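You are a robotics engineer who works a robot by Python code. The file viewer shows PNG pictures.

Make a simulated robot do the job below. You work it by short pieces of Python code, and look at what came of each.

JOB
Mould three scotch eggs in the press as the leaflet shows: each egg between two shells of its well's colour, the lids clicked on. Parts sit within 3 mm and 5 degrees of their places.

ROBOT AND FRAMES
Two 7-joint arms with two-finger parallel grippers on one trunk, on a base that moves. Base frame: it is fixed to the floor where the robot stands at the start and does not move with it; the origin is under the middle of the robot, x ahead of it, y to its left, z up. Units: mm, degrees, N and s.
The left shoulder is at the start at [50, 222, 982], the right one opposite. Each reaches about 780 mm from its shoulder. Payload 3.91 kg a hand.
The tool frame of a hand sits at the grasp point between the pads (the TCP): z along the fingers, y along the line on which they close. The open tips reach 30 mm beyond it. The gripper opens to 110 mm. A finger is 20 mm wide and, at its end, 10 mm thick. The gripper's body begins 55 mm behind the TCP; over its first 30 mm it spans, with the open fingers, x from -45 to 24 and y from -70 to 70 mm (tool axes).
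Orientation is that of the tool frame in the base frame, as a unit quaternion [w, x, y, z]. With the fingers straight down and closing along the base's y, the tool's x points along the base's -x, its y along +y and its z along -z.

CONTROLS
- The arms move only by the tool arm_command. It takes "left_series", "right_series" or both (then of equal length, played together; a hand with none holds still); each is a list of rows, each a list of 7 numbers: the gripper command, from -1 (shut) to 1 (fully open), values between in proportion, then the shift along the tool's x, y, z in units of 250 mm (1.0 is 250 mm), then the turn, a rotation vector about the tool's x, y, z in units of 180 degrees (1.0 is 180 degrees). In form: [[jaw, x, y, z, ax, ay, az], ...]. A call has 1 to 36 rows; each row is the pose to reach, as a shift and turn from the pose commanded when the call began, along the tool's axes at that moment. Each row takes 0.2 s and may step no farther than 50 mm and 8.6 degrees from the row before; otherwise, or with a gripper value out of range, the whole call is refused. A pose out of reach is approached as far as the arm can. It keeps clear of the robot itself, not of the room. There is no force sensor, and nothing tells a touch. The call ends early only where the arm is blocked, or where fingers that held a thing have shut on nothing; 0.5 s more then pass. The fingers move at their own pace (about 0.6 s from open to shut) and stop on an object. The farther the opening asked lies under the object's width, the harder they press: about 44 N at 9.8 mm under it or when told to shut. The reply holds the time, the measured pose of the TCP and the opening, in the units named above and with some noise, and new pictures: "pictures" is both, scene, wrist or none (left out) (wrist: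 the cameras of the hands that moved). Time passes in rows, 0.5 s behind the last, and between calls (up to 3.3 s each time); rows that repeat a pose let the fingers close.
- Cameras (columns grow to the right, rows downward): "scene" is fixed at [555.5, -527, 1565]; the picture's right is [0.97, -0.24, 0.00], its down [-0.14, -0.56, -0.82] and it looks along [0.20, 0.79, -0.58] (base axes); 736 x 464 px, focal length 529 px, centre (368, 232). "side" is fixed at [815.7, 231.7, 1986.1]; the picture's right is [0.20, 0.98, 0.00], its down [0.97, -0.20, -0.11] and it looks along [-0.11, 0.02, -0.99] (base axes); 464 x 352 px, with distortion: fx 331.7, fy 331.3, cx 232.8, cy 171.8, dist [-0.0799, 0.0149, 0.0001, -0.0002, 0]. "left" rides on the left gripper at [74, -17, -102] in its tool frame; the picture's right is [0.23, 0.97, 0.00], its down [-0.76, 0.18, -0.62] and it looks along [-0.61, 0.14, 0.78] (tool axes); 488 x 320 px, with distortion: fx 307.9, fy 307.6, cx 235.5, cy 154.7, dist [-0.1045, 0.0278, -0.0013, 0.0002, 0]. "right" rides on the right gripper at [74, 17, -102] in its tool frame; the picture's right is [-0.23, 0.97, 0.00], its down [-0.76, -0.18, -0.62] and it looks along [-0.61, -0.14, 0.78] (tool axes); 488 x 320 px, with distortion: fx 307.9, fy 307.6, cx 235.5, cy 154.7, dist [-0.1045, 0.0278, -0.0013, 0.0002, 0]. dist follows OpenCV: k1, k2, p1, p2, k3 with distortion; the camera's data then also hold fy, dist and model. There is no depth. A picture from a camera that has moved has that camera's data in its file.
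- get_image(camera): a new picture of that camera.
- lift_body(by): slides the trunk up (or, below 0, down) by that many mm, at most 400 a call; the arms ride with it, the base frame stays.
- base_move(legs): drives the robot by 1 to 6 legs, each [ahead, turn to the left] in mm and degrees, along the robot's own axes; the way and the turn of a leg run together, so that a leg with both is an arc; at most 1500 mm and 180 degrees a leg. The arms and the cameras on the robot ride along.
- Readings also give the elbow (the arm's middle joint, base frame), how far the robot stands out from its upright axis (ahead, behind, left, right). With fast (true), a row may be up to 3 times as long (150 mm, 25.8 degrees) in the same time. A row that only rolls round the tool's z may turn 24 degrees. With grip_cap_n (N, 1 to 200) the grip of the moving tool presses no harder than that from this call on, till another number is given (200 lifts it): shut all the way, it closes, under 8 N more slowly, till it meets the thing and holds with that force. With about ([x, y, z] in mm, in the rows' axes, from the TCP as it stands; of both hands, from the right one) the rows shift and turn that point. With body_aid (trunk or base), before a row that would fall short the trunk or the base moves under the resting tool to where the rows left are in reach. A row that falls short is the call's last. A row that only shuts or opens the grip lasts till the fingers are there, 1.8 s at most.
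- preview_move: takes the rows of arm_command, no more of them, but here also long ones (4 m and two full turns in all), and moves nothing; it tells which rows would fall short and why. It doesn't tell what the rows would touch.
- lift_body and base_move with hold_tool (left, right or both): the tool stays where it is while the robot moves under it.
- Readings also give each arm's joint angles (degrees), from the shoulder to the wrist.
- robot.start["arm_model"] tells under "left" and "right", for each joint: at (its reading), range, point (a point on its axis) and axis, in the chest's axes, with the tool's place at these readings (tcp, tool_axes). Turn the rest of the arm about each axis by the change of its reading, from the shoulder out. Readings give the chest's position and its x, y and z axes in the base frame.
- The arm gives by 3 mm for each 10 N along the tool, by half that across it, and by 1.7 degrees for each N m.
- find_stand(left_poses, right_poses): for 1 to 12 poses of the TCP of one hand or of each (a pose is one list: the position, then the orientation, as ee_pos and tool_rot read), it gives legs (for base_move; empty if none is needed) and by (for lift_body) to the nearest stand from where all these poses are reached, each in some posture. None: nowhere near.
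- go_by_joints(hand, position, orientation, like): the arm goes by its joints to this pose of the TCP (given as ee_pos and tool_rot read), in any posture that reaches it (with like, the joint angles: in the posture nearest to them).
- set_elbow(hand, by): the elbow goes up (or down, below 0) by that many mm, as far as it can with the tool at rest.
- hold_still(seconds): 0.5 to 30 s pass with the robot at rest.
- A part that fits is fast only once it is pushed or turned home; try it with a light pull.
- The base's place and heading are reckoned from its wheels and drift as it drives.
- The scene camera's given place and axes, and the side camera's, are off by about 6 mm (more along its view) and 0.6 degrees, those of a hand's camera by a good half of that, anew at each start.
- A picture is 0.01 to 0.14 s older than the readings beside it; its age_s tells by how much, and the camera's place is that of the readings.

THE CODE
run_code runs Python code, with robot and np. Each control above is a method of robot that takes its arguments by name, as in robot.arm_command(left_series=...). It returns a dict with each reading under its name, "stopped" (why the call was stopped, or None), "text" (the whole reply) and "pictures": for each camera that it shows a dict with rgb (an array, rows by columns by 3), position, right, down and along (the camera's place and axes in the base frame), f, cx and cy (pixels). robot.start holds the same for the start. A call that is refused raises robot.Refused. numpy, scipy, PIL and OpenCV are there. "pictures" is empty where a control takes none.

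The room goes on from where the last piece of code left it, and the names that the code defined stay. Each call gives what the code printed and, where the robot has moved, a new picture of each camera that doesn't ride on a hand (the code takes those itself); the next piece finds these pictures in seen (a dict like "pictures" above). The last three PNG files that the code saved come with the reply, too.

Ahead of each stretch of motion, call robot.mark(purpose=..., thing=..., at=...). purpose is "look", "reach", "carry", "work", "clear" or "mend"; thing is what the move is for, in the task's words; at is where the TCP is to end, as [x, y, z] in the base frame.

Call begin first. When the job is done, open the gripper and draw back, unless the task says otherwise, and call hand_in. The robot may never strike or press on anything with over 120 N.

Request:
begin()

```text
The code runs in /workdir/runs/start0.
time: 0.0
left_ee_pos: [494.7, 251.1, 1070.3]
left_tool_rot: [0.001, 0.0, 1.0, 0.001]
left_opening: 110.0
left_joint angles: [125.3, 33.0, -96.7, 61.0, -69.5, 115.2, -149.1]
left_elbow: [265.1, 366.9, 1131.5]
right_ee_pos: [368.2, -165.2, 1116.0]
right_tool_rot: [0.0, 0.0, 1.0, 0.0]
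right_opening: 109.6
right_joint angles: [138.0, 34.9, -93.7, 85.7, -50.2, 115.2, -121.3]
right_elbow: [220.9, -373.4, 1170.4]
trunk travel left (down, up): [-224.0, 258.0]
robot x, y, heading: [2.2, 0.7, 0.0]
stands out: [541.0, 293.0, 431.0, 440.0]
chest position: [1.3, 0.4, 981.9]
chest axes: [[1.0, 0.0, 0.0], [0.0, 1.0, 0.0], [0.0, 0.0, 1.0]]
at 0 s; pictures: scene, side
```

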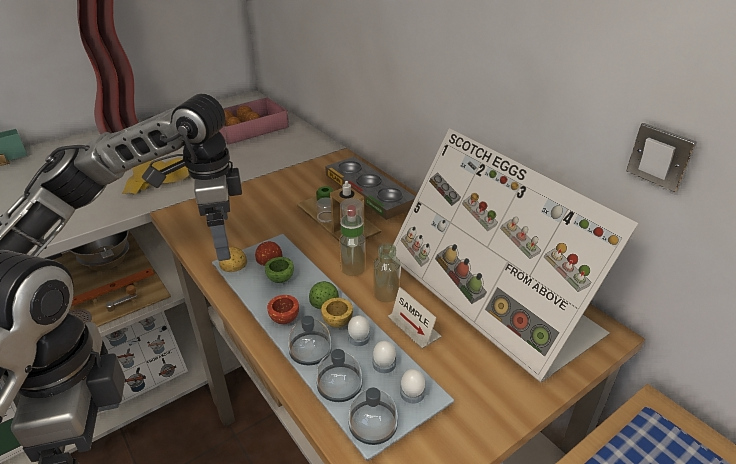

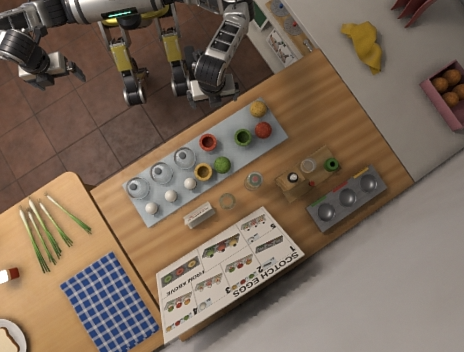

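```python
from PIL import Image
import cv2, json
S=robot.start
print({k:(v if k not in('pictures','text') else None) for k,v in S.items()})
P=S['pictures']
for k,v in P.items(): print(k,{a:b for a,b in v.items() if a!='rgb'})
def crop(rgb,box,sc,name):
    im=Image.fromarray(rgb).crop(box); im=im.resize((int(im.width*sc),int(im.height*sc)),Image.LANCZOS); im.save(name)
crop(P['scene']['rgb'],(380,110,650,390),4.5,'a.png')
crop(P['scene']['rgb'],(200,140,480,464),4,'b.png')
crop(P['side']['rgb'],(100,70,410,345),4,'c.png')
```

```text
{'stopped': None, 'text': None, 'time': 0.0, 'left_ee_pos': [494.7, 251.1, 1070.3], 'left_tool_rot': [0.001, 0.0, 1.0, 0.001], 'left_opening': 110.0, 'left_joint angles': [125.3, 33.0, -96.7, 61.0, -69.5, 115.2, -149.1], 'left_elbow': [265.1, 366.9, 1131.5], 'right_ee_pos': [368.2, -165.2, 1116.0], 'right_tool_rot': [0.0, 0.0, 1.0, 0.0], 'right_opening': 109.6, 'right_joint angles': [138.0, 34.9, -93.7, 85.7, -50.2, 115.2, -121.3], 'right_elbow': [220.9, -373.4, 1170.4], 'trunk travel left (down, up)': [-224.0, 258.0], 'robot x, y, heading': [2.2, 0.7, 0.0], 'stands out': [541.0, 293.0, 431.0, 440.0], 'chest position': [1.3, 0.4, 981.9], 'chest axes': [[1.0, 0.0, 0.0], [0.0, 1.0, 0.0], [0.0, 0.0, 1.0]], 'pictures': None, 'arm_model': {'left': {'at': [125.35, 32.97, -96.65, 61.02, -69.47, 115.16, -149.06], 'range': [[-66.0, 170.0], [-23.0, 147.0], [-147.0, 147.0], [2.0, 144.0], [-164.0, 164.0], [-115.0, 115.0], [-172.0, 172.0]], 'point': [[50.0, 157.8, 0.0], [50.0, 222.2, 0.0], [111.1, 270.8, 43.3], [263.8, 367.5, 148.8], [342.4, 342.3, 194.5], [494.3, 251.2, 277.9], [494.4, 251.2, 222.9]], 'axis': [[0.0, -1.0, 0.0], [-0.5786, 0.0, 0.8156], [-0.6843, -0.5443, -0.4854], [0.5232, 0.0972, -0.8466], [-0.7759, 0.4652, -0.4261], [0.5136, 0.858, 0.0016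], [-0.0017, -0.0009, 1.0]], 'slides': [False, False, False, False, False, False, False], 'tcp': [494.6, 251.3, 87.9], 'tool_axes': [[-1.0, -0.0006, -0.0017], [-0.0006, 1.0, 0.0009], [0.0017, 0.0009, -1.0]]}, 'right': {'at': [137.96, 34.86, -93.71, 85.68, -50.23, 115.16, -121.31], 'range': [[-66.0, 170.0], [-23.0, 147.0], [-147.0, 147.0], [2.0, 144.0], [-164.0, 164.0], [-115.0, 115.0], [-172.0, 172.0]], 'point': [[50.0, -157.8, 0.0], [50.0, -222.2, 0.0], [99.1, -273.3, 54.4], [222.1, -376.0, 189.0], [275.8, -317.3, 239.7], [367.8, -165.9, 323.0], [367.8, -165.9, 268.0]], 'axis': [[0.0, -1.0, 0.0], [0.7427, 0.0, -0.6696], [0.5495, -0.5716, 0.6094], [-0.7164, 0.0531, 0.6957], [0.4702, 0.7734, 0.4251], [-0.8545, 0.5195, 0.0], [0.0, -0.0001, -1.0]], 'slides': [False, False, False, False, False, False, False], 'tcp': [367.8, -165.9, 133.0], 'tool_axes': [[-1.0, -0.0002, 0.0], [-0.0002, 1.0, -0.0001], [0.0, -0.0001, -1.0]]}}}
scene {'position': array([ 555.5, -527. , 1565. ]), 'right': array([ 0.9703, -0.2419,  0.    ]), 'down': array([-0.1401, -0.5618, -0.8153]), 'along': array([ 0.1972,  0.7911, -0.579 ]), 'f': 529.3, 'cx': 368.0, 'cy': 232.0, 'age_s': 0.022}
right {'position': array([ 293.6, -147.9, 1216.7]), 'right': array([2.272e-01, 9.739e-01, 1.000e-04]), 'down': array([ 0.7614, -0.1776,  0.6234]), 'along': array([ 0.6071, -0.1416, -0.7819]), 'f': 307.9, 'cx': 235.5, 'cy': 154.7, 'fy': 307.6, 'dist': array([-0.1045,  0.0278, -0.0013,  0.0002,  0.    ]), 'model': 'radial', 'age_s': 0.025}
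left {'position': array([ 421.6,  234.5, 1170.6]), 'right': array([-2.272e-01,  9.738e-01,  7.000e-04]), 'down': array([0.7596, 0.1768, 0.6259]), 'along': array([ 0.6094,  0.1428, -0.7799]), 'f': 307.9, 'cx': 235.5, 'cy': 154.7, 'fy': 307.6, 'dist': array([-0.1045,  0.0278, -0.0013,  0.0002,  0.    ]), 'model': 'radial', 'age_s': 0.025}
side {'position': array([ 815.7,  231.7, 1986.1]), 'right': array([0.1965, 0.9805, 0.    ]), 'down': array([ 0.9743, -0.1952, -0.1126]), 'along': array([-0.1104,  0.0221, -0.9936]), 'f': 331.7, 'cx': 232.8, 'cy': 171.8, 'fy': 331.3, 'dist': array([-0.0799,  0.0149,  0.0001, -0.0002,  0.    ]), 'model': 'radial', 'age_s': 0.019}
at 0 s; pictures: a.png, b.png, c.png
```

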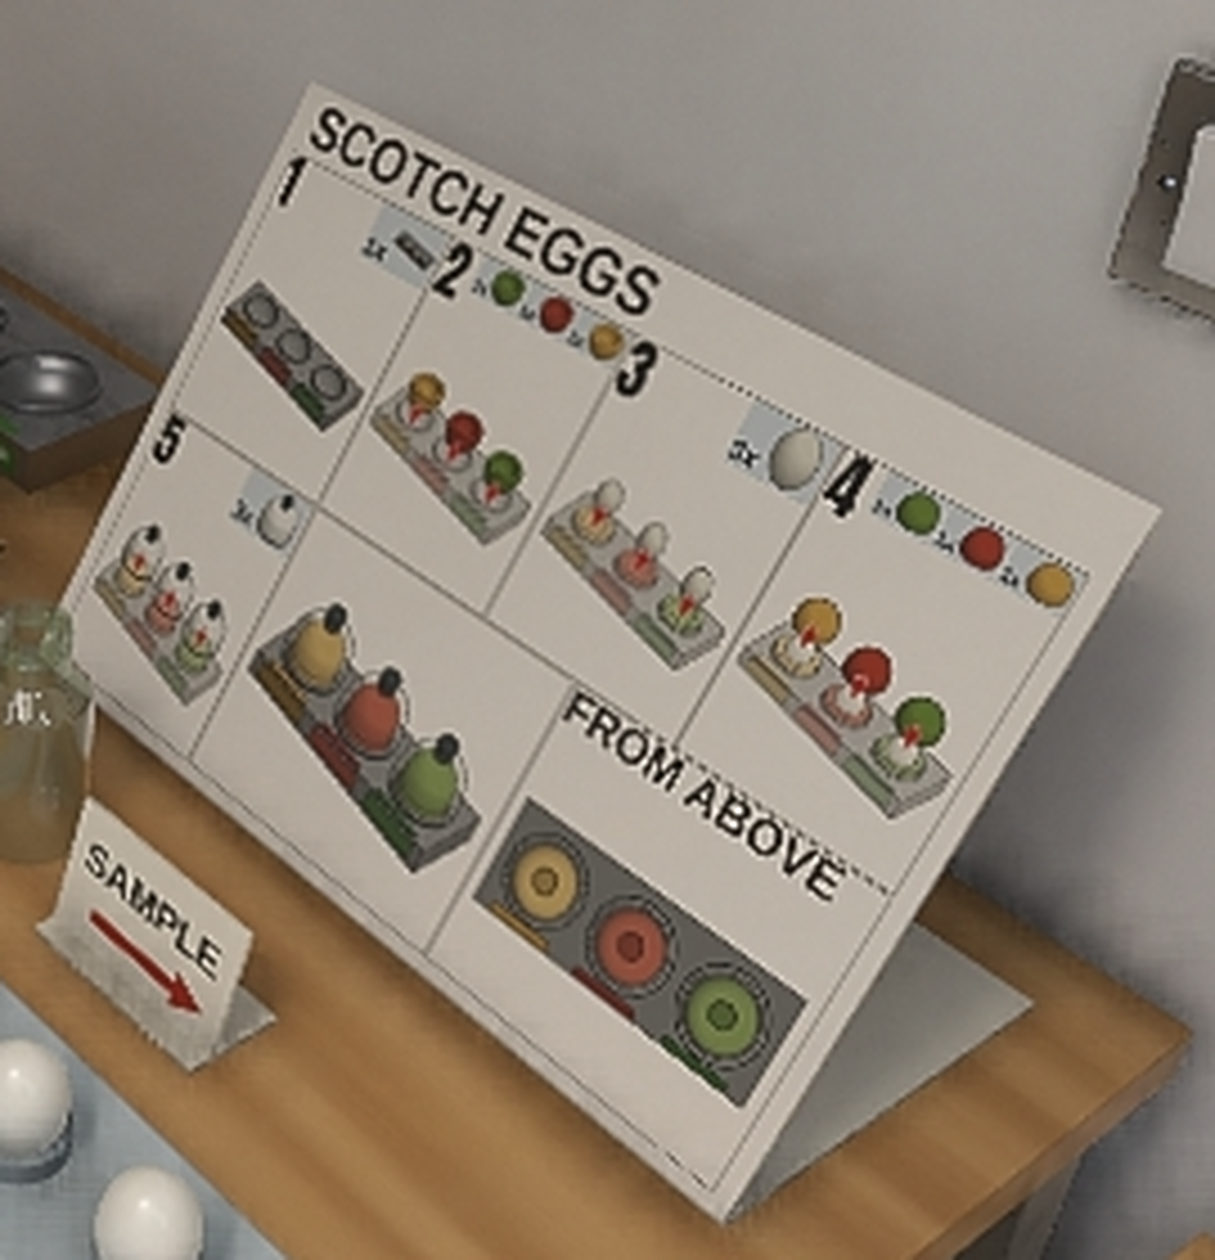

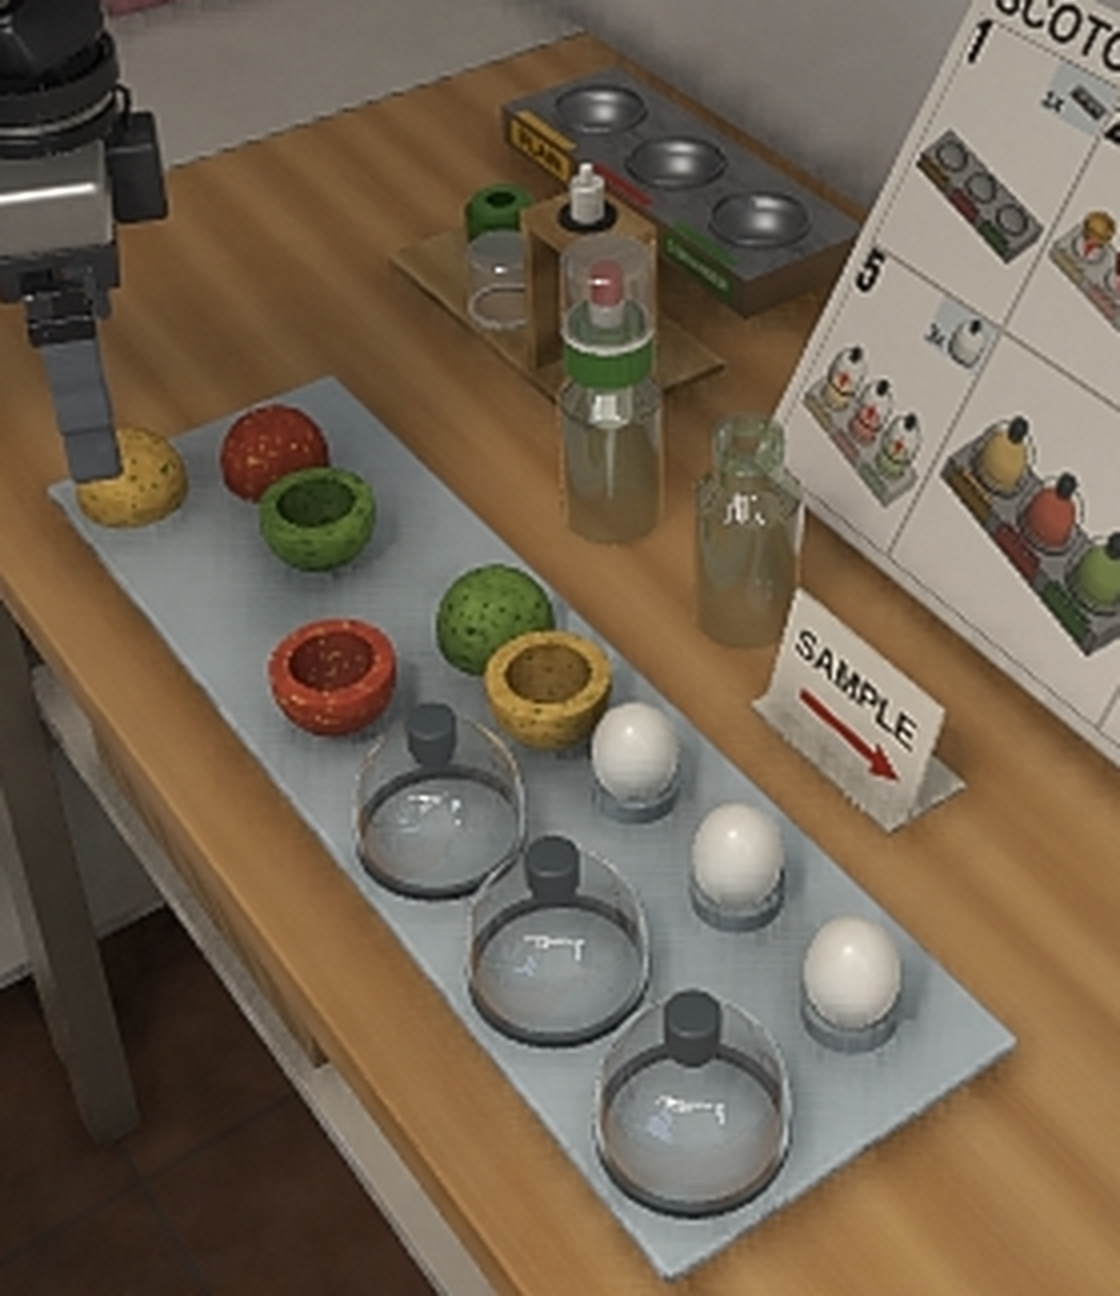

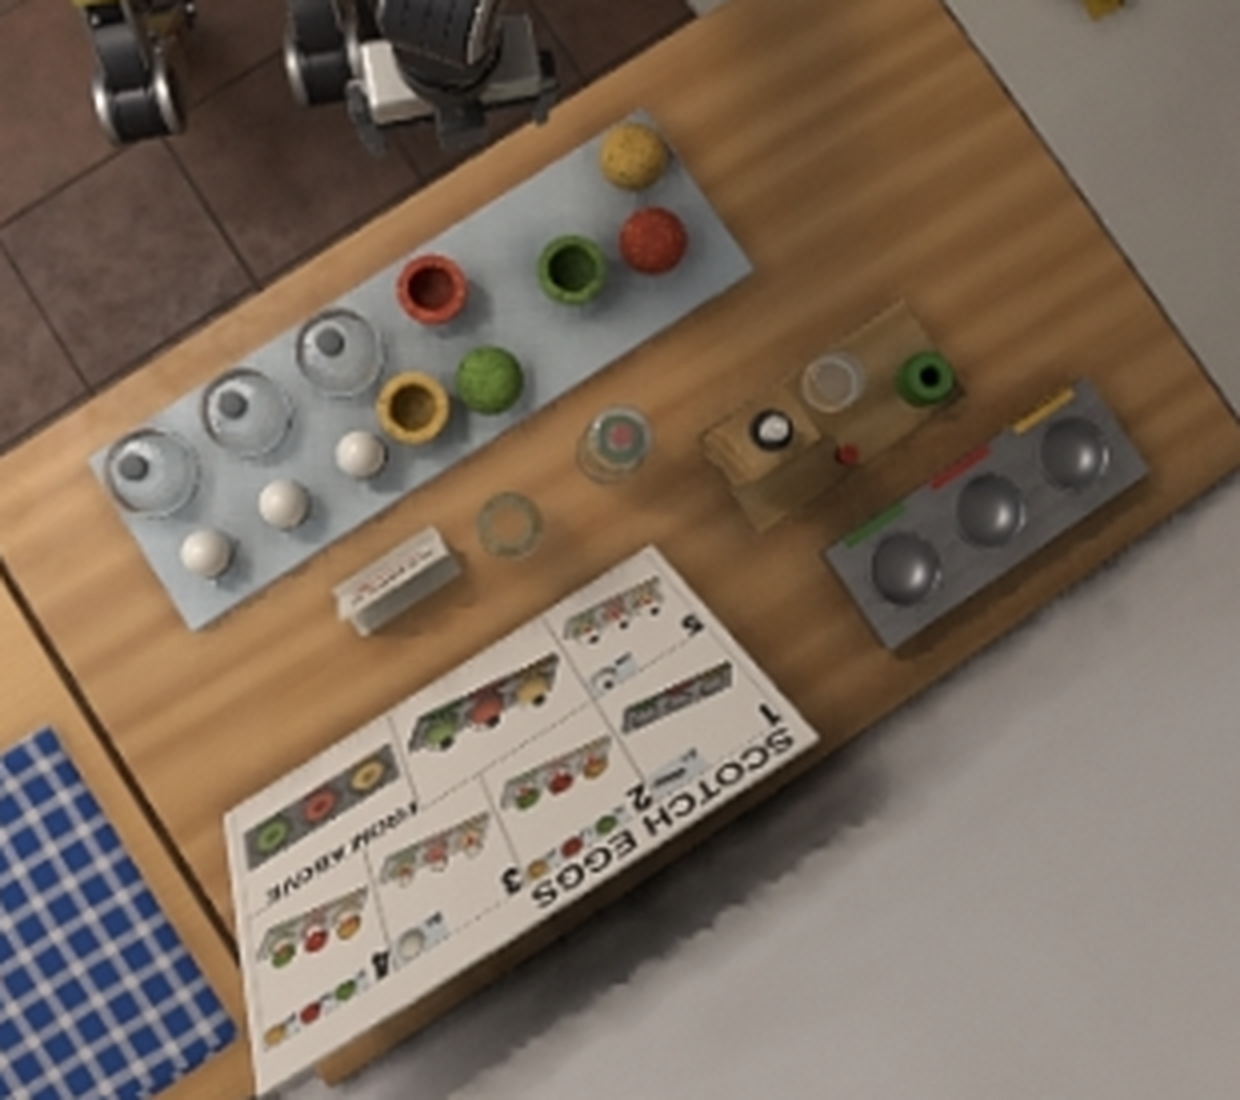

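```python
def grab(cam,n=6):
    ims=[];p=None
    for i in range(n):
        r=robot.get_image(camera=cam); p=r['pictures'][cam]; ims.append(p['rgb'].astype(float))
    p=dict(p); p['rgb']=np.clip(np.mean(ims,0)+.5,0,255).astype(np.uint8); p['r']={k:v for k,v in r.items() if k not in('pictures','text')}
    return p
L0=grab('left',2)
print(L0['r'])
crop(L0['rgb'],(0,0,488,320),2.5,'a.png')
crop(P['right']['rgb'],(0,0,488,320),2.5,'b.png')
```

```text
{'stopped': None, 'taken': ''}
at 0 s; pictures: a.png, b.png
```

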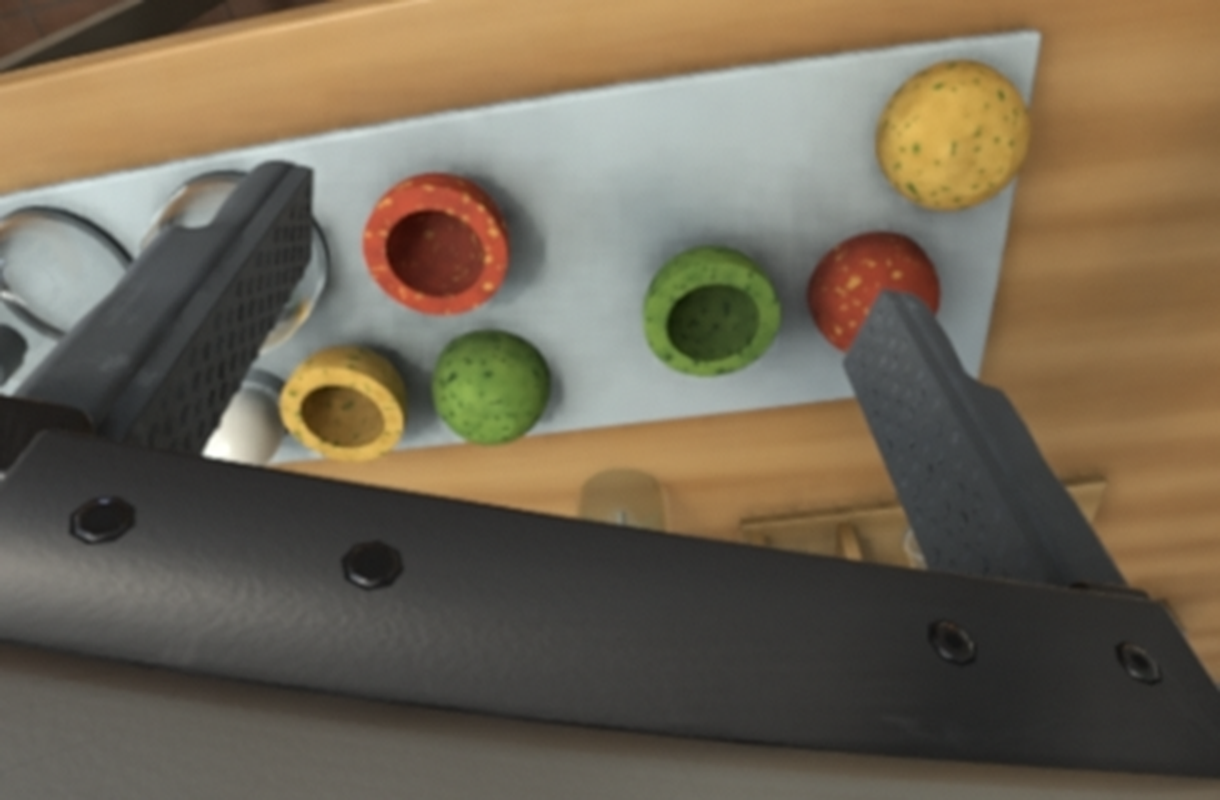

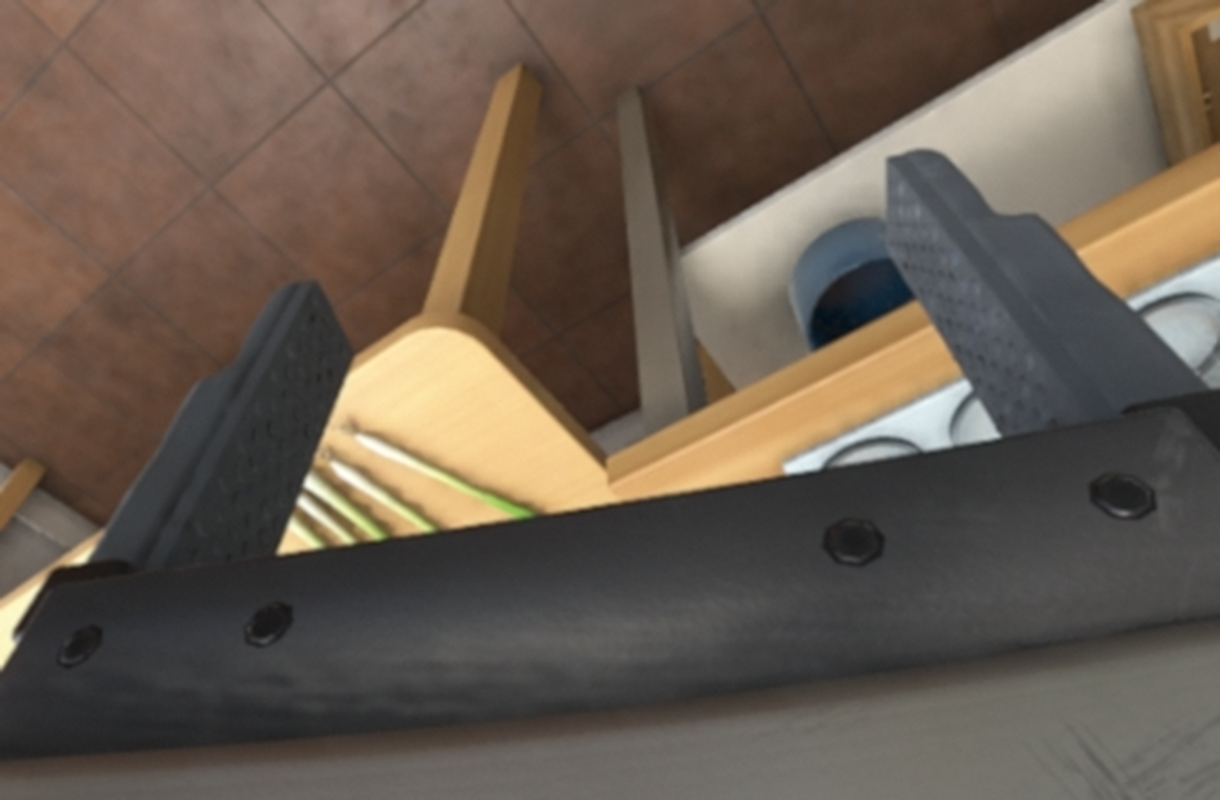

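```python
from PIL import ImageDraw
SC0=grab('scene',8); SD0=grab('side',8); L0=grab('left',6); R0=grab('right',4)
def cropg(rgb,box,sc,name,step=10,pts=None,lines=None,gain=1.0):
    x0,y0,x1,y1=box
    a=np.clip(rgb.astype(float)*gain,0,255).astype(np.uint8)
    im=Image.fromarray(a).crop(box); im=im.resize((int(im.width*sc),int(im.height*sc)),Image.BICUBIC)
    d=ImageDraw.Draw(im)
    T=lambda p:((p[0]-x0+.5)*sc,(p[1]-y0+.5)*sc)
    if step:
        for x in range((x0//step+1)*step,x1,step):
            X=T((x,0))[0]; d.line([(X,0),(X,8)],fill=(0,255,255)); d.text((X+2,8),str(x),fill=(0,255,255))
            for y in range((y0//step+1)*step,y1,step):
                X,Y=T((x,y)); d.rectangle([X-1,Y-1,X,Y],fill=(0,255,255))
        for y in range((y0//step+1)*step,y1,step):
            Y=T((0,y))[1]; d.line([(0,Y),(8,Y)],fill=(0,255,255)); d.text((10,Y-5),str(y),fill=(0,255,255))
    if pts is not None:
        for p in pts:
            X,Y=T(p); d.ellipse([X-1.2,Y-1.2,X+1.2,Y+1.2],fill=(255,0,255))
    if lines is not None:
        for l in lines: d.line([T(p) for p in l],fill=(255,0,255))
    if name: im.save(name)
    return im
cropg(SC0['rgb'],(295,145,425,245),10,'a.png',gain=1.5)
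cropg(SD0['rgb'],(270,140,400,240),10,'b.png',gain=1.5)
print(np.abs(SC0['rgb'].astype(float)-P['scene']['rgb']).mean())
print({a:b for a,b in L0.items() if a!='rgb'})
```

```text
0.6053584535857072
{'position': array([ 421.6,  234.5, 1170.6]), 'right': array([-2.272e-01,  9.738e-01,  7.000e-04]), 'down': array([0.7596, 0.1768, 0.6259]), 'along': array([ 0.6094,  0.1428, -0.7799]), 'f': 307.9, 'cx': 235.5, 'cy': 154.7, 'fy': 307.6, 'dist': array([-0.1045,  0.0278, -0.0013,  0.0002,  0.    ]), 'model': 'radial', 'age_s': 0.025, 'r': {'stopped': None, 'taken': ''}}
at 0 s; pictures: a.png, b.png
```

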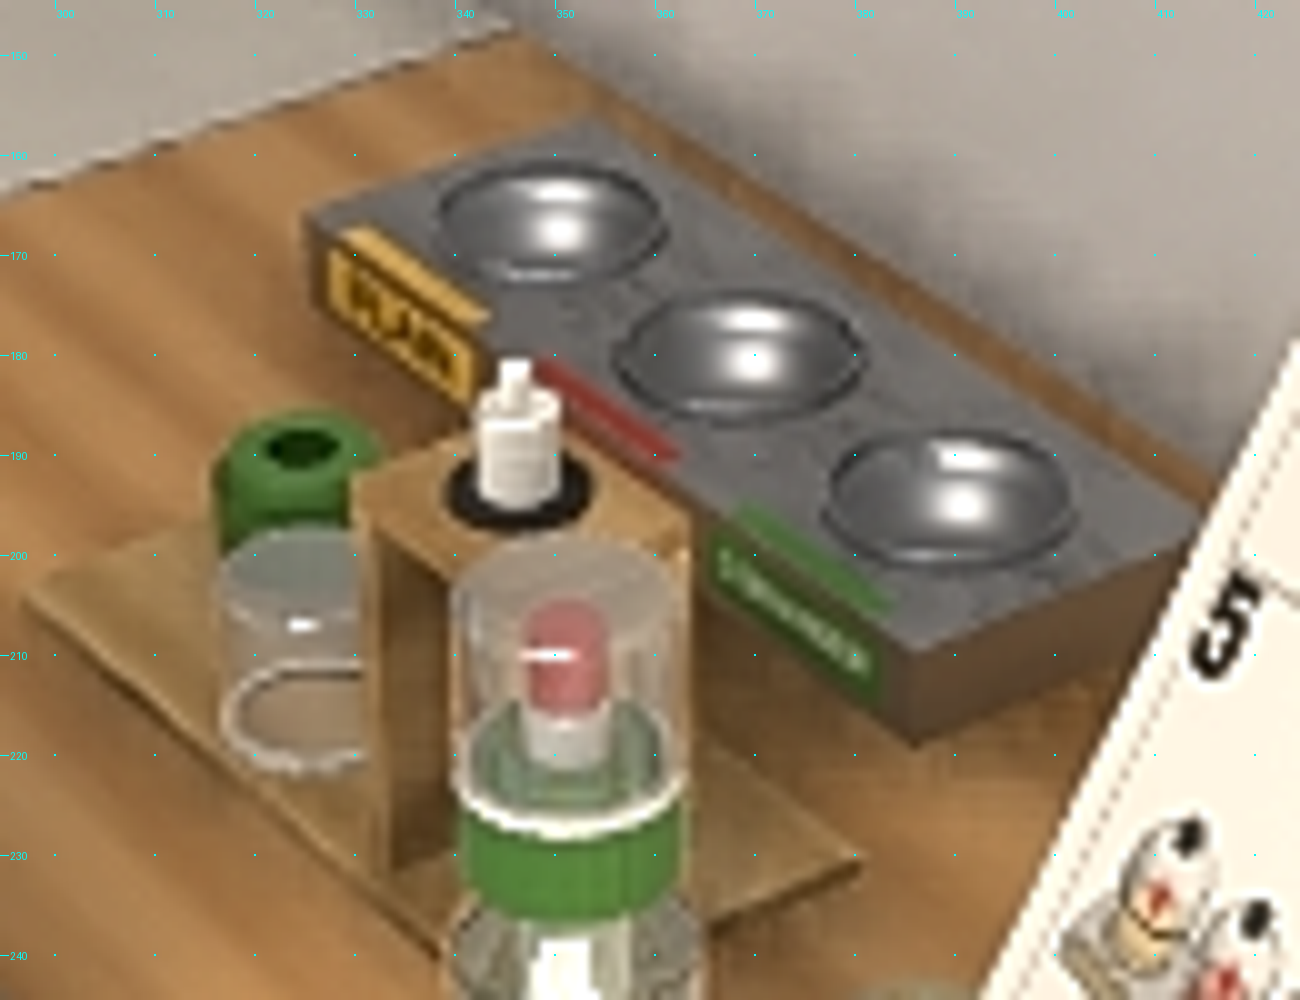

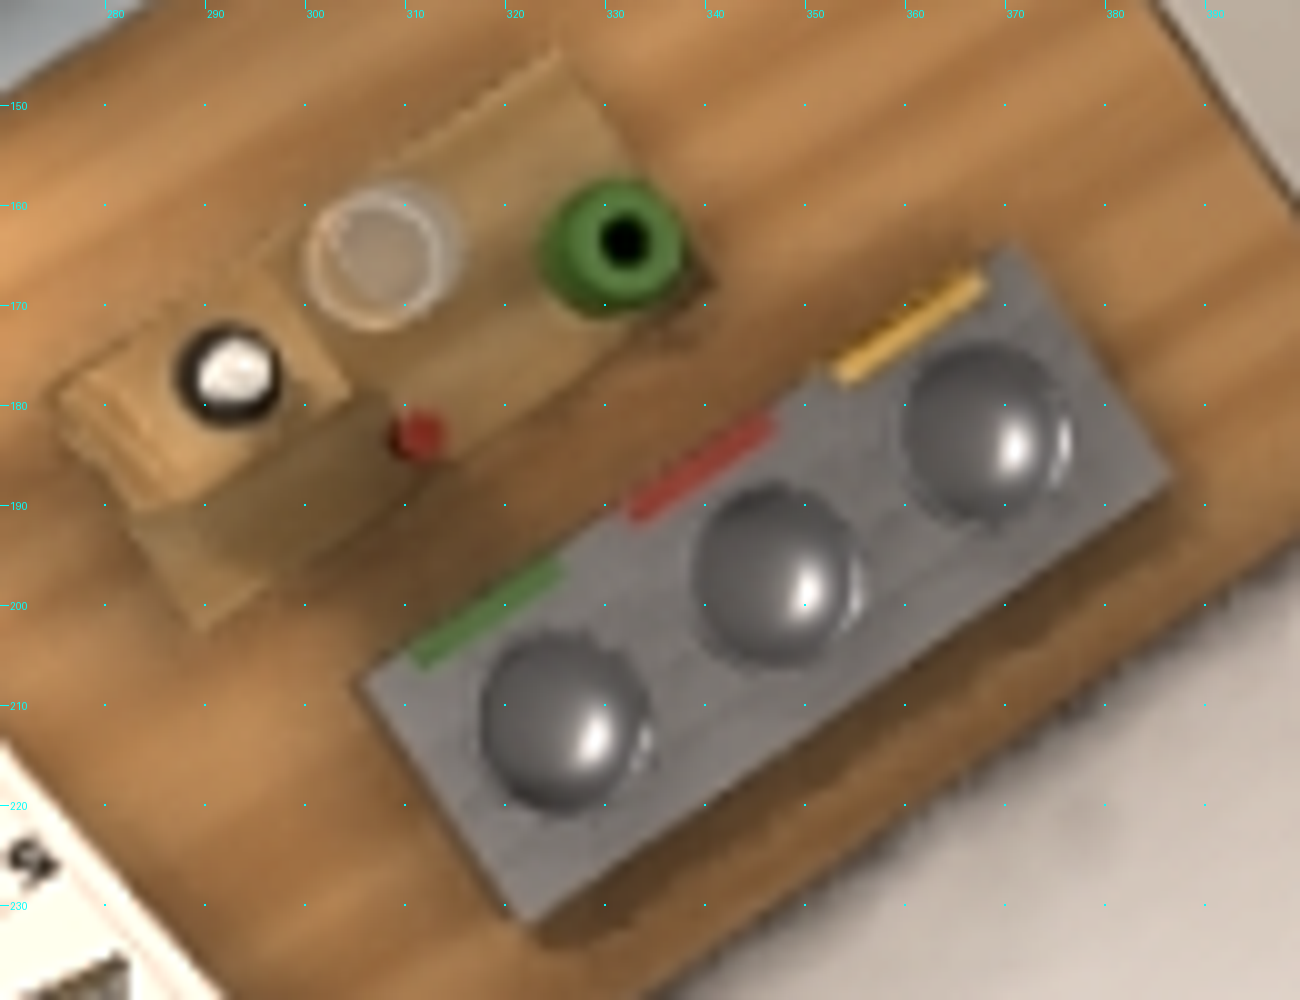

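```python
cropg(SC0['rgb'],(205,225,365,345),8,'a.png',gain=1.4)
cropg(SC0['rgb'],(280,305,460,464),7,'b.png',gain=1.3)
cropg(SD0['rgb'],(115,90,295,235),7,'c.png',gain=1.3)
```

```text
at 0 s; pictures: a.png, b.png, c.png
```

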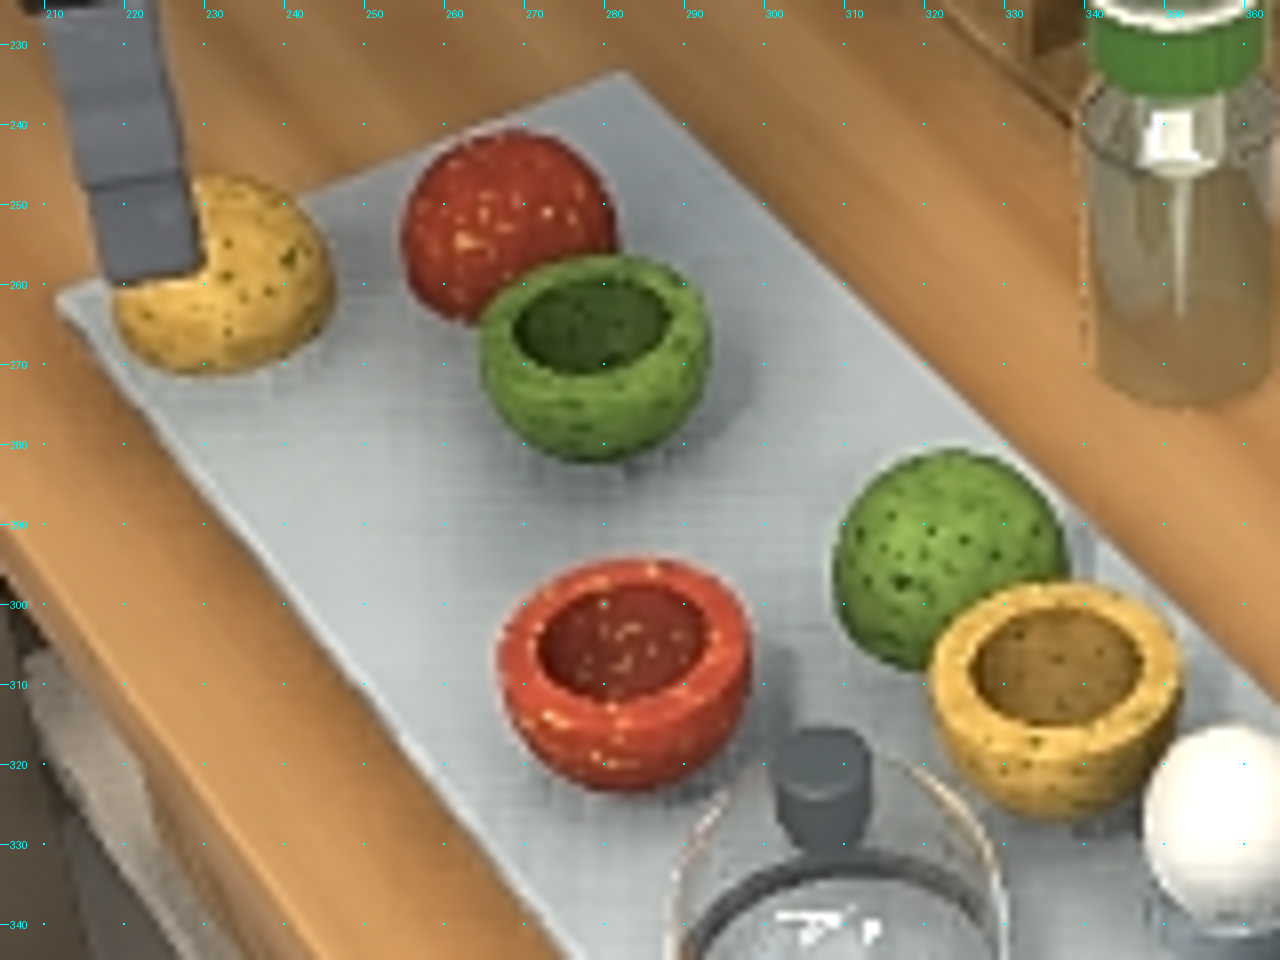

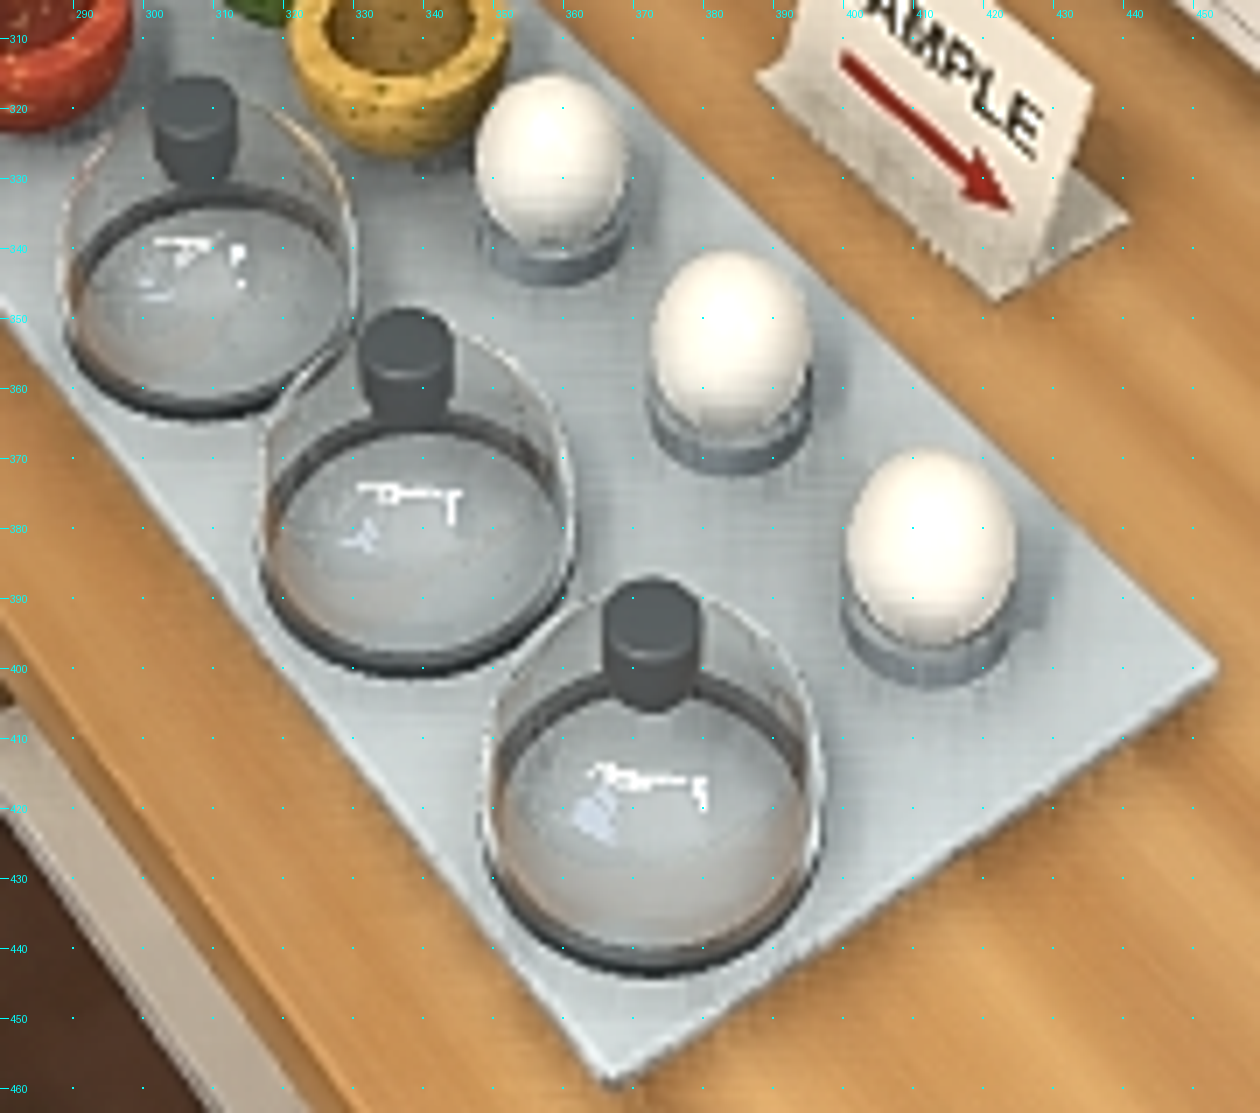

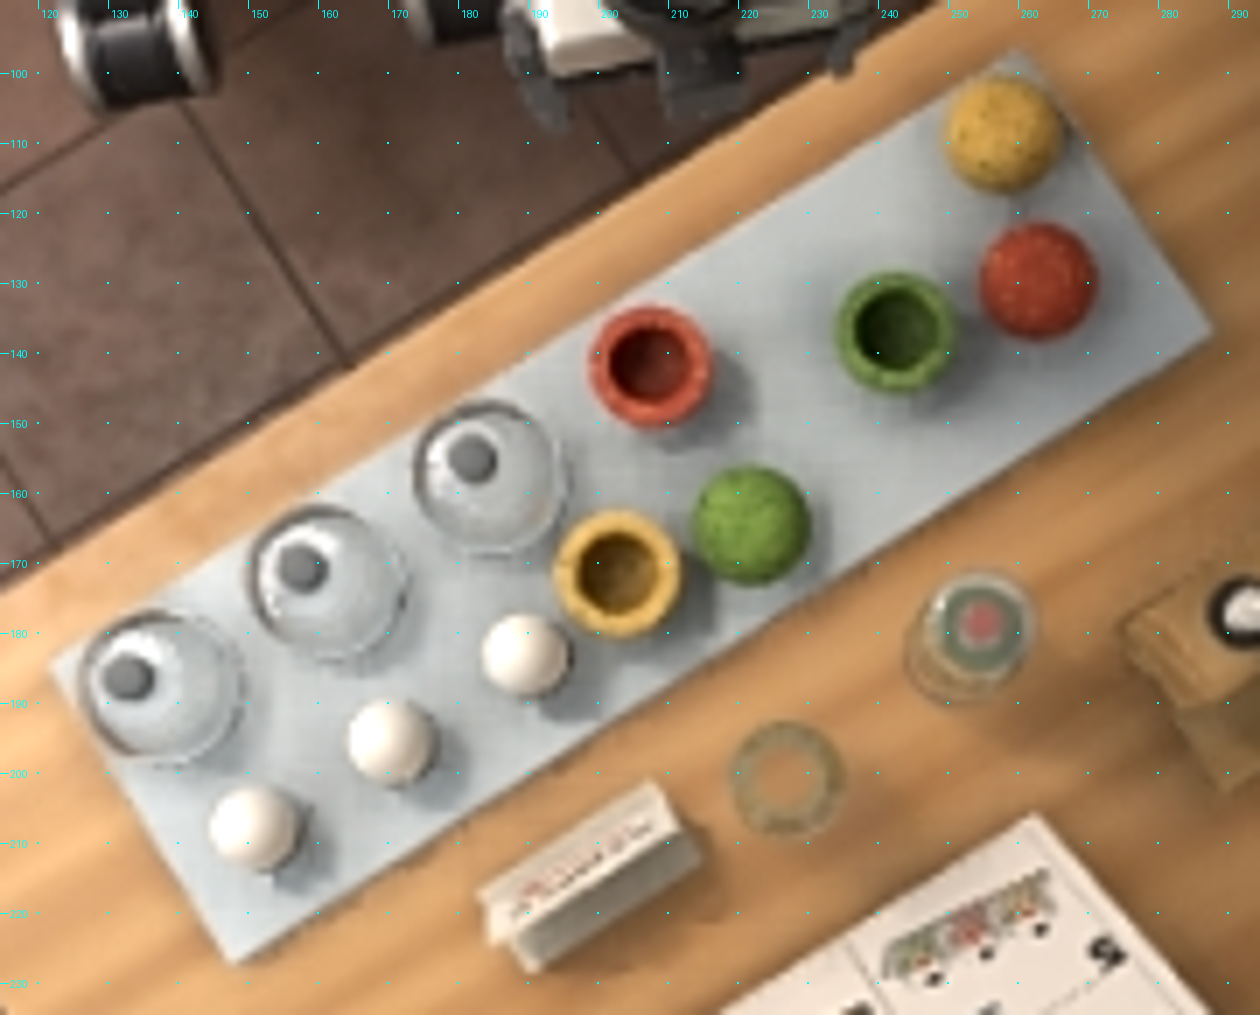

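```python
from scipy.spatial.transform import Rotation as Rot
from scipy.optimize import least_squares
def camR(c): 
    M=np.array([c['right'],c['down'],c['along']],float); U,_,V=np.linalg.svd(M); return U@V
def Kd(c): return np.array([[c['f'],0,c['cx']],[0,c.get('fy',c['f']),c['cy']],[0,0,1.]]),np.array(c.get('dist',np.zeros(5)),float)
def proj(c,X):
    X=np.asarray(X,float); sh=X.shape
    Y=(X.reshape(-1,3)-c['position'])@camR(c).T
    K,d=Kd(c); x=Y[:,0]/Y[:,2]; y=Y[:,1]/Y[:,2]; r2=x*x+y*y
    f=1+d[0]*r2+d[1]*r2**2+d[4]*r2**3
    xd=x*f+2*d[2]*x*y+d[3]*(r2+2*x*x); yd=y*f+d[2]*(r2+2*y*y)+2*d[3]*x*y
    return np.stack([K[0,0]*xd+K[0,2],K[1,1]*yd+K[1,2]],1).reshape(sh[:-1]+(2,))
def ray(c,uv):
    K,d=Kd(c); uv=np.asarray(uv,float); sh=uv.shape
    n=cv2.undistortPointsIter(uv.reshape(-1,1,2),K,d,None,None,(3,50,1e-9)).reshape(-1,2)
    v=np.c_[n,np.ones(len(n))]@camR(c); v/=np.linalg.norm(v,axis=1)[:,None]
    return v.reshape(sh[:-1]+(3,))
def onz(c,uv,z):
    v=ray(c,uv); p=np.asarray(c['position'],float); return p+v*((z-p[2])/v[...,2:3])
def tri(obs):
    A=np.zeros((3,3));b=np.zeros(3)
    for c,uv in obs:
        v=ray(c,uv); M=np.eye(3)-np.outer(v,v); A+=M; b+=M@c['position']
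    X=np.linalg.solve(A,b); return X,[np.round(proj(c,X)-uv,1) for c,uv in obs]
np.set_printoptions(precision=2,suppress=True,linewidth=160)
def px(x0,y0,s): return lambda X,Y:(x0+X/s-.5,y0+Y/s-.5)
a=px(205,225,8);b=px(280,305,7);c=px(115,90,7);pa=px(295,145,10);pb=px(270,140,10);l=px(0,0,2.5)
OBS={
'mat_nl':dict(sc=a(53,296),sd=c(1019,45),l=l(1041,30)),
'mat_fl':dict(sc=a(624,69),sd=c(1215,331)),
'mat_fr':dict(sc=b(1219,664),sd=c(233,965)),
'mat_nr':dict(sc=b(610,1083),sd=c(47,667),r=l(781,464)),
'Rlo':dict(sc=a(623,643),sd=c(649,365),l=l(434,252)),
'Glo':dict(sc=a(592,324),sd=c(896,330),l=l(713,322)),
'Ylo':dict(sc=a(1057,667),sd=c(617,572),l=l(342,416)),
'k1':dict(sc=b(195,104),sd=c(471,458)),
'k2':dict(sc=b(407,341),sd=c(301,568)),
'k3':dict(sc=b(652,614),sd=c(127,678)),
'e1':dict(sc=b(551,161),sd=c(526,655)),
'e2':dict(sc=b(730,344),sd=c(390,741)),
'e3':dict(sc=b(931,549),sd=c(254,828)),
'wY':dict(sc=pa(553,222),sd=pb(988,433)),
'wR':dict(sc=pa(741,358),sd=pb(777,575)),
'wG':dict(sc=pa(950,499),sd=pb(565,722)),
'p_nl':dict(sc=pa(301,212),sd=pb(1012,237)),
'p_fl':dict(sc=pa(592,115),sd=pb(1175,475)),
'p_nr':dict(sc=pa(917,650),sd=pb(360,683)),
'p_fr':dict(sc=pa(1204,527),sd=pb(524,926)),
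'pump':dict(sc=pa(515,365),sd=pb(242,370)),
'bottle':dict(sc=pa(567,600),sd=c(984,620)),
'gcap':dict(sc=pa(302,447),sd=pb(625,241)),
'leafTL':dict(sc=(380+311/4.5-.5,110+81/4.5-.5),sd=(100+819/4-.5,70+740/4-.5)),
'leafTR':dict(sc=(380+1163/4.5-.5,110+511/4.5-.5),sd=(100+259/4-.5,70+1096/4-.5)),
'leafBR':dict(sc=(380+722/4.5-.5,110+1222/4.5-.5),sd=(100+224/4-.5,70+815/4-.5)),
}
CAM={'sc':SC0,'sd':SD0,'l':L0,'r':R0}
for k,o in OBS.items(): print(k,*tri([(CAM[n],np.array(uv)) for n,uv in o.items()]))
```

```text
mat_nl [447.12 407.17 869.11] [array([ 0.5, -2.2]), array([ 1.2, -0.5]), array([-8.3, -4.2])]
mat_fl [606.57 468.12 866.83] [array([1.3, 0.2]), array([ 0. , -0.9])]
mat_fr [815.09 -55.78 876.41] [array([3.1, 0.1]), array([ 0.3, -1.4])]
mat_nr [ 656.93 -115.19  868.97] [array([0.5, 0.3]), array([ 2.5, -1.6]), array([-4.7,  3.4])]
Rlo [578.2  199.76 898.65] [array([ 1.3, -0.6]), array([ 2.2, -0.6]), array([-7.8, -3.5])]
Glo [583.57 317.25 901.09] [array([ 0.9, -1.4]), array([ 1.8, -1. ]), array([-7.5, -3.3])]
Ylo [672.95 166.55 900.32] [array([ 1.6, -0.7]), array([ 2.3, -0.7]), array([-6.8, -2.9])]
k1 [612.4  106.32 941.8 ] [array([1.2, 0.1]), array([ 0. , -0.6])]
k2 [646.75  21.55 942.96] [array([1.6, 0.1]), array([ 0.1, -0.8])]
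k3 [680.63 -64.03 946.04] [array([2. , 0.1]), array([ 0.1, -0.9])]
e1 [700.25 110.07 897.43] [array([1.9, 0.2]), array([ 0.1, -1. ])]
e2 [727.44  40.39 899.5 ] [array([2.3, 0.1]), array([ 0.1, -1.1])]
e3 [754.8  -28.96 901.36] [array([2.7, 0.1]), array([ 0.2, -1.3])]
wY [815.32 696.38 890.11] [array([1.7, 0.2]), array([ 0.1, -1.4])]
wR [846.87 614.71 889.68] [array([2. , 0.2]), array([ 0.1, -1.5])]
wG [879.55 533.47 890.92] [array([2.2, 0.1]), array([ 0.1, -1.6])]
p_nl [751.95 721.67 887.97] [array([1.8, 0.2]), array([ 0.1, -1.4])]
p_fl [840.98 757.88 887.86] [array([2.1, 0.2]), array([ 0.1, -1.7])]
p_nr [853.25 469.2  891.51] [array([2.3, 0.1]), array([ 0.1, -1.6])]
p_fr [939.11 506.5  890.32] [array([3.5, 0.1]), array([ 0.2, -2.6])]
pump [ 751.27  430.41 1003.5 ] [array([2.3, 0.2]), array([ 0.1, -1.7])]
bottle [ 735.7   314.57 1018.56] [array([1.9, 0.2]), array([ 0.1, -1.2])]
gcap [728.18 587.76 895.75] [array([1.8, 0.2]), array([ 0.1, -1.4])]
leafTL [ 959.17  391.73 1120.54] [array([ 3.7, -0.2]), array([ 0.4, -2.9])]
leafTR [1106.69    0.18 1125.07] [array([ 6.3, -1. ]), array([ 1.3, -3.4])]
leafBR [966.   -56.04 875.38] [array([ 4.6, -0. ]), array([ 0.6, -2.1])]
at 0 s; pictures: none, as the robot has not moved
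```

```python
cropg(SD0['rgb'],(0,0,340,200),4,'a.png',gain=1.8,step=20)
cropg(SC0['rgb'],(0,80,368,464),3.2,'b.png',gain=2.0,step=20)
cropg(SC0['rgb'],(368,280,736,464),3.2,'c.png',gain=2.0,step=20)
q=[0,0,1,0]
for poses in ([[815,696,920]+q],[[815,696,920]+q,[680,-64,940]+q,[880,533,920]+q,[490,390,900]+q]):
    print(robot.find_stand(left_poses=poses))
    print(robot.find_stand(right_poses=poses))
```

```text
{'stopped': None, 'text': 'legs: [[0.0, 53.1], [375.0, 0.0], [0.0, -113.1]]\nby: 100.0', 'legs': [[0.0, 53.1], [375.0, 0.0], [0.0, -113.1]], 'by': 100.0, 'pictures': {}}
{'stopped': None, 'text': 'legs: [[0.0, 53.1], [375.0, 0.0], [0.0, 36.9]]\nby: 100.0', 'legs': [[0.0, 53.1], [375.0, 0.0], [0.0, 36.9]], 'by': 100.0, 'pictures': {}}
{'stopped': None, 'text': 'legs: None\nby: None', 'legs': None, 'by': None, 'pictures': {}}
{'stopped': None, 'text': 'legs: None\nby: None', 'legs': None, 'by': None, 'pictures': {}}
at 0 s; pictures: scene, side, a.png, b.png, c.png
```

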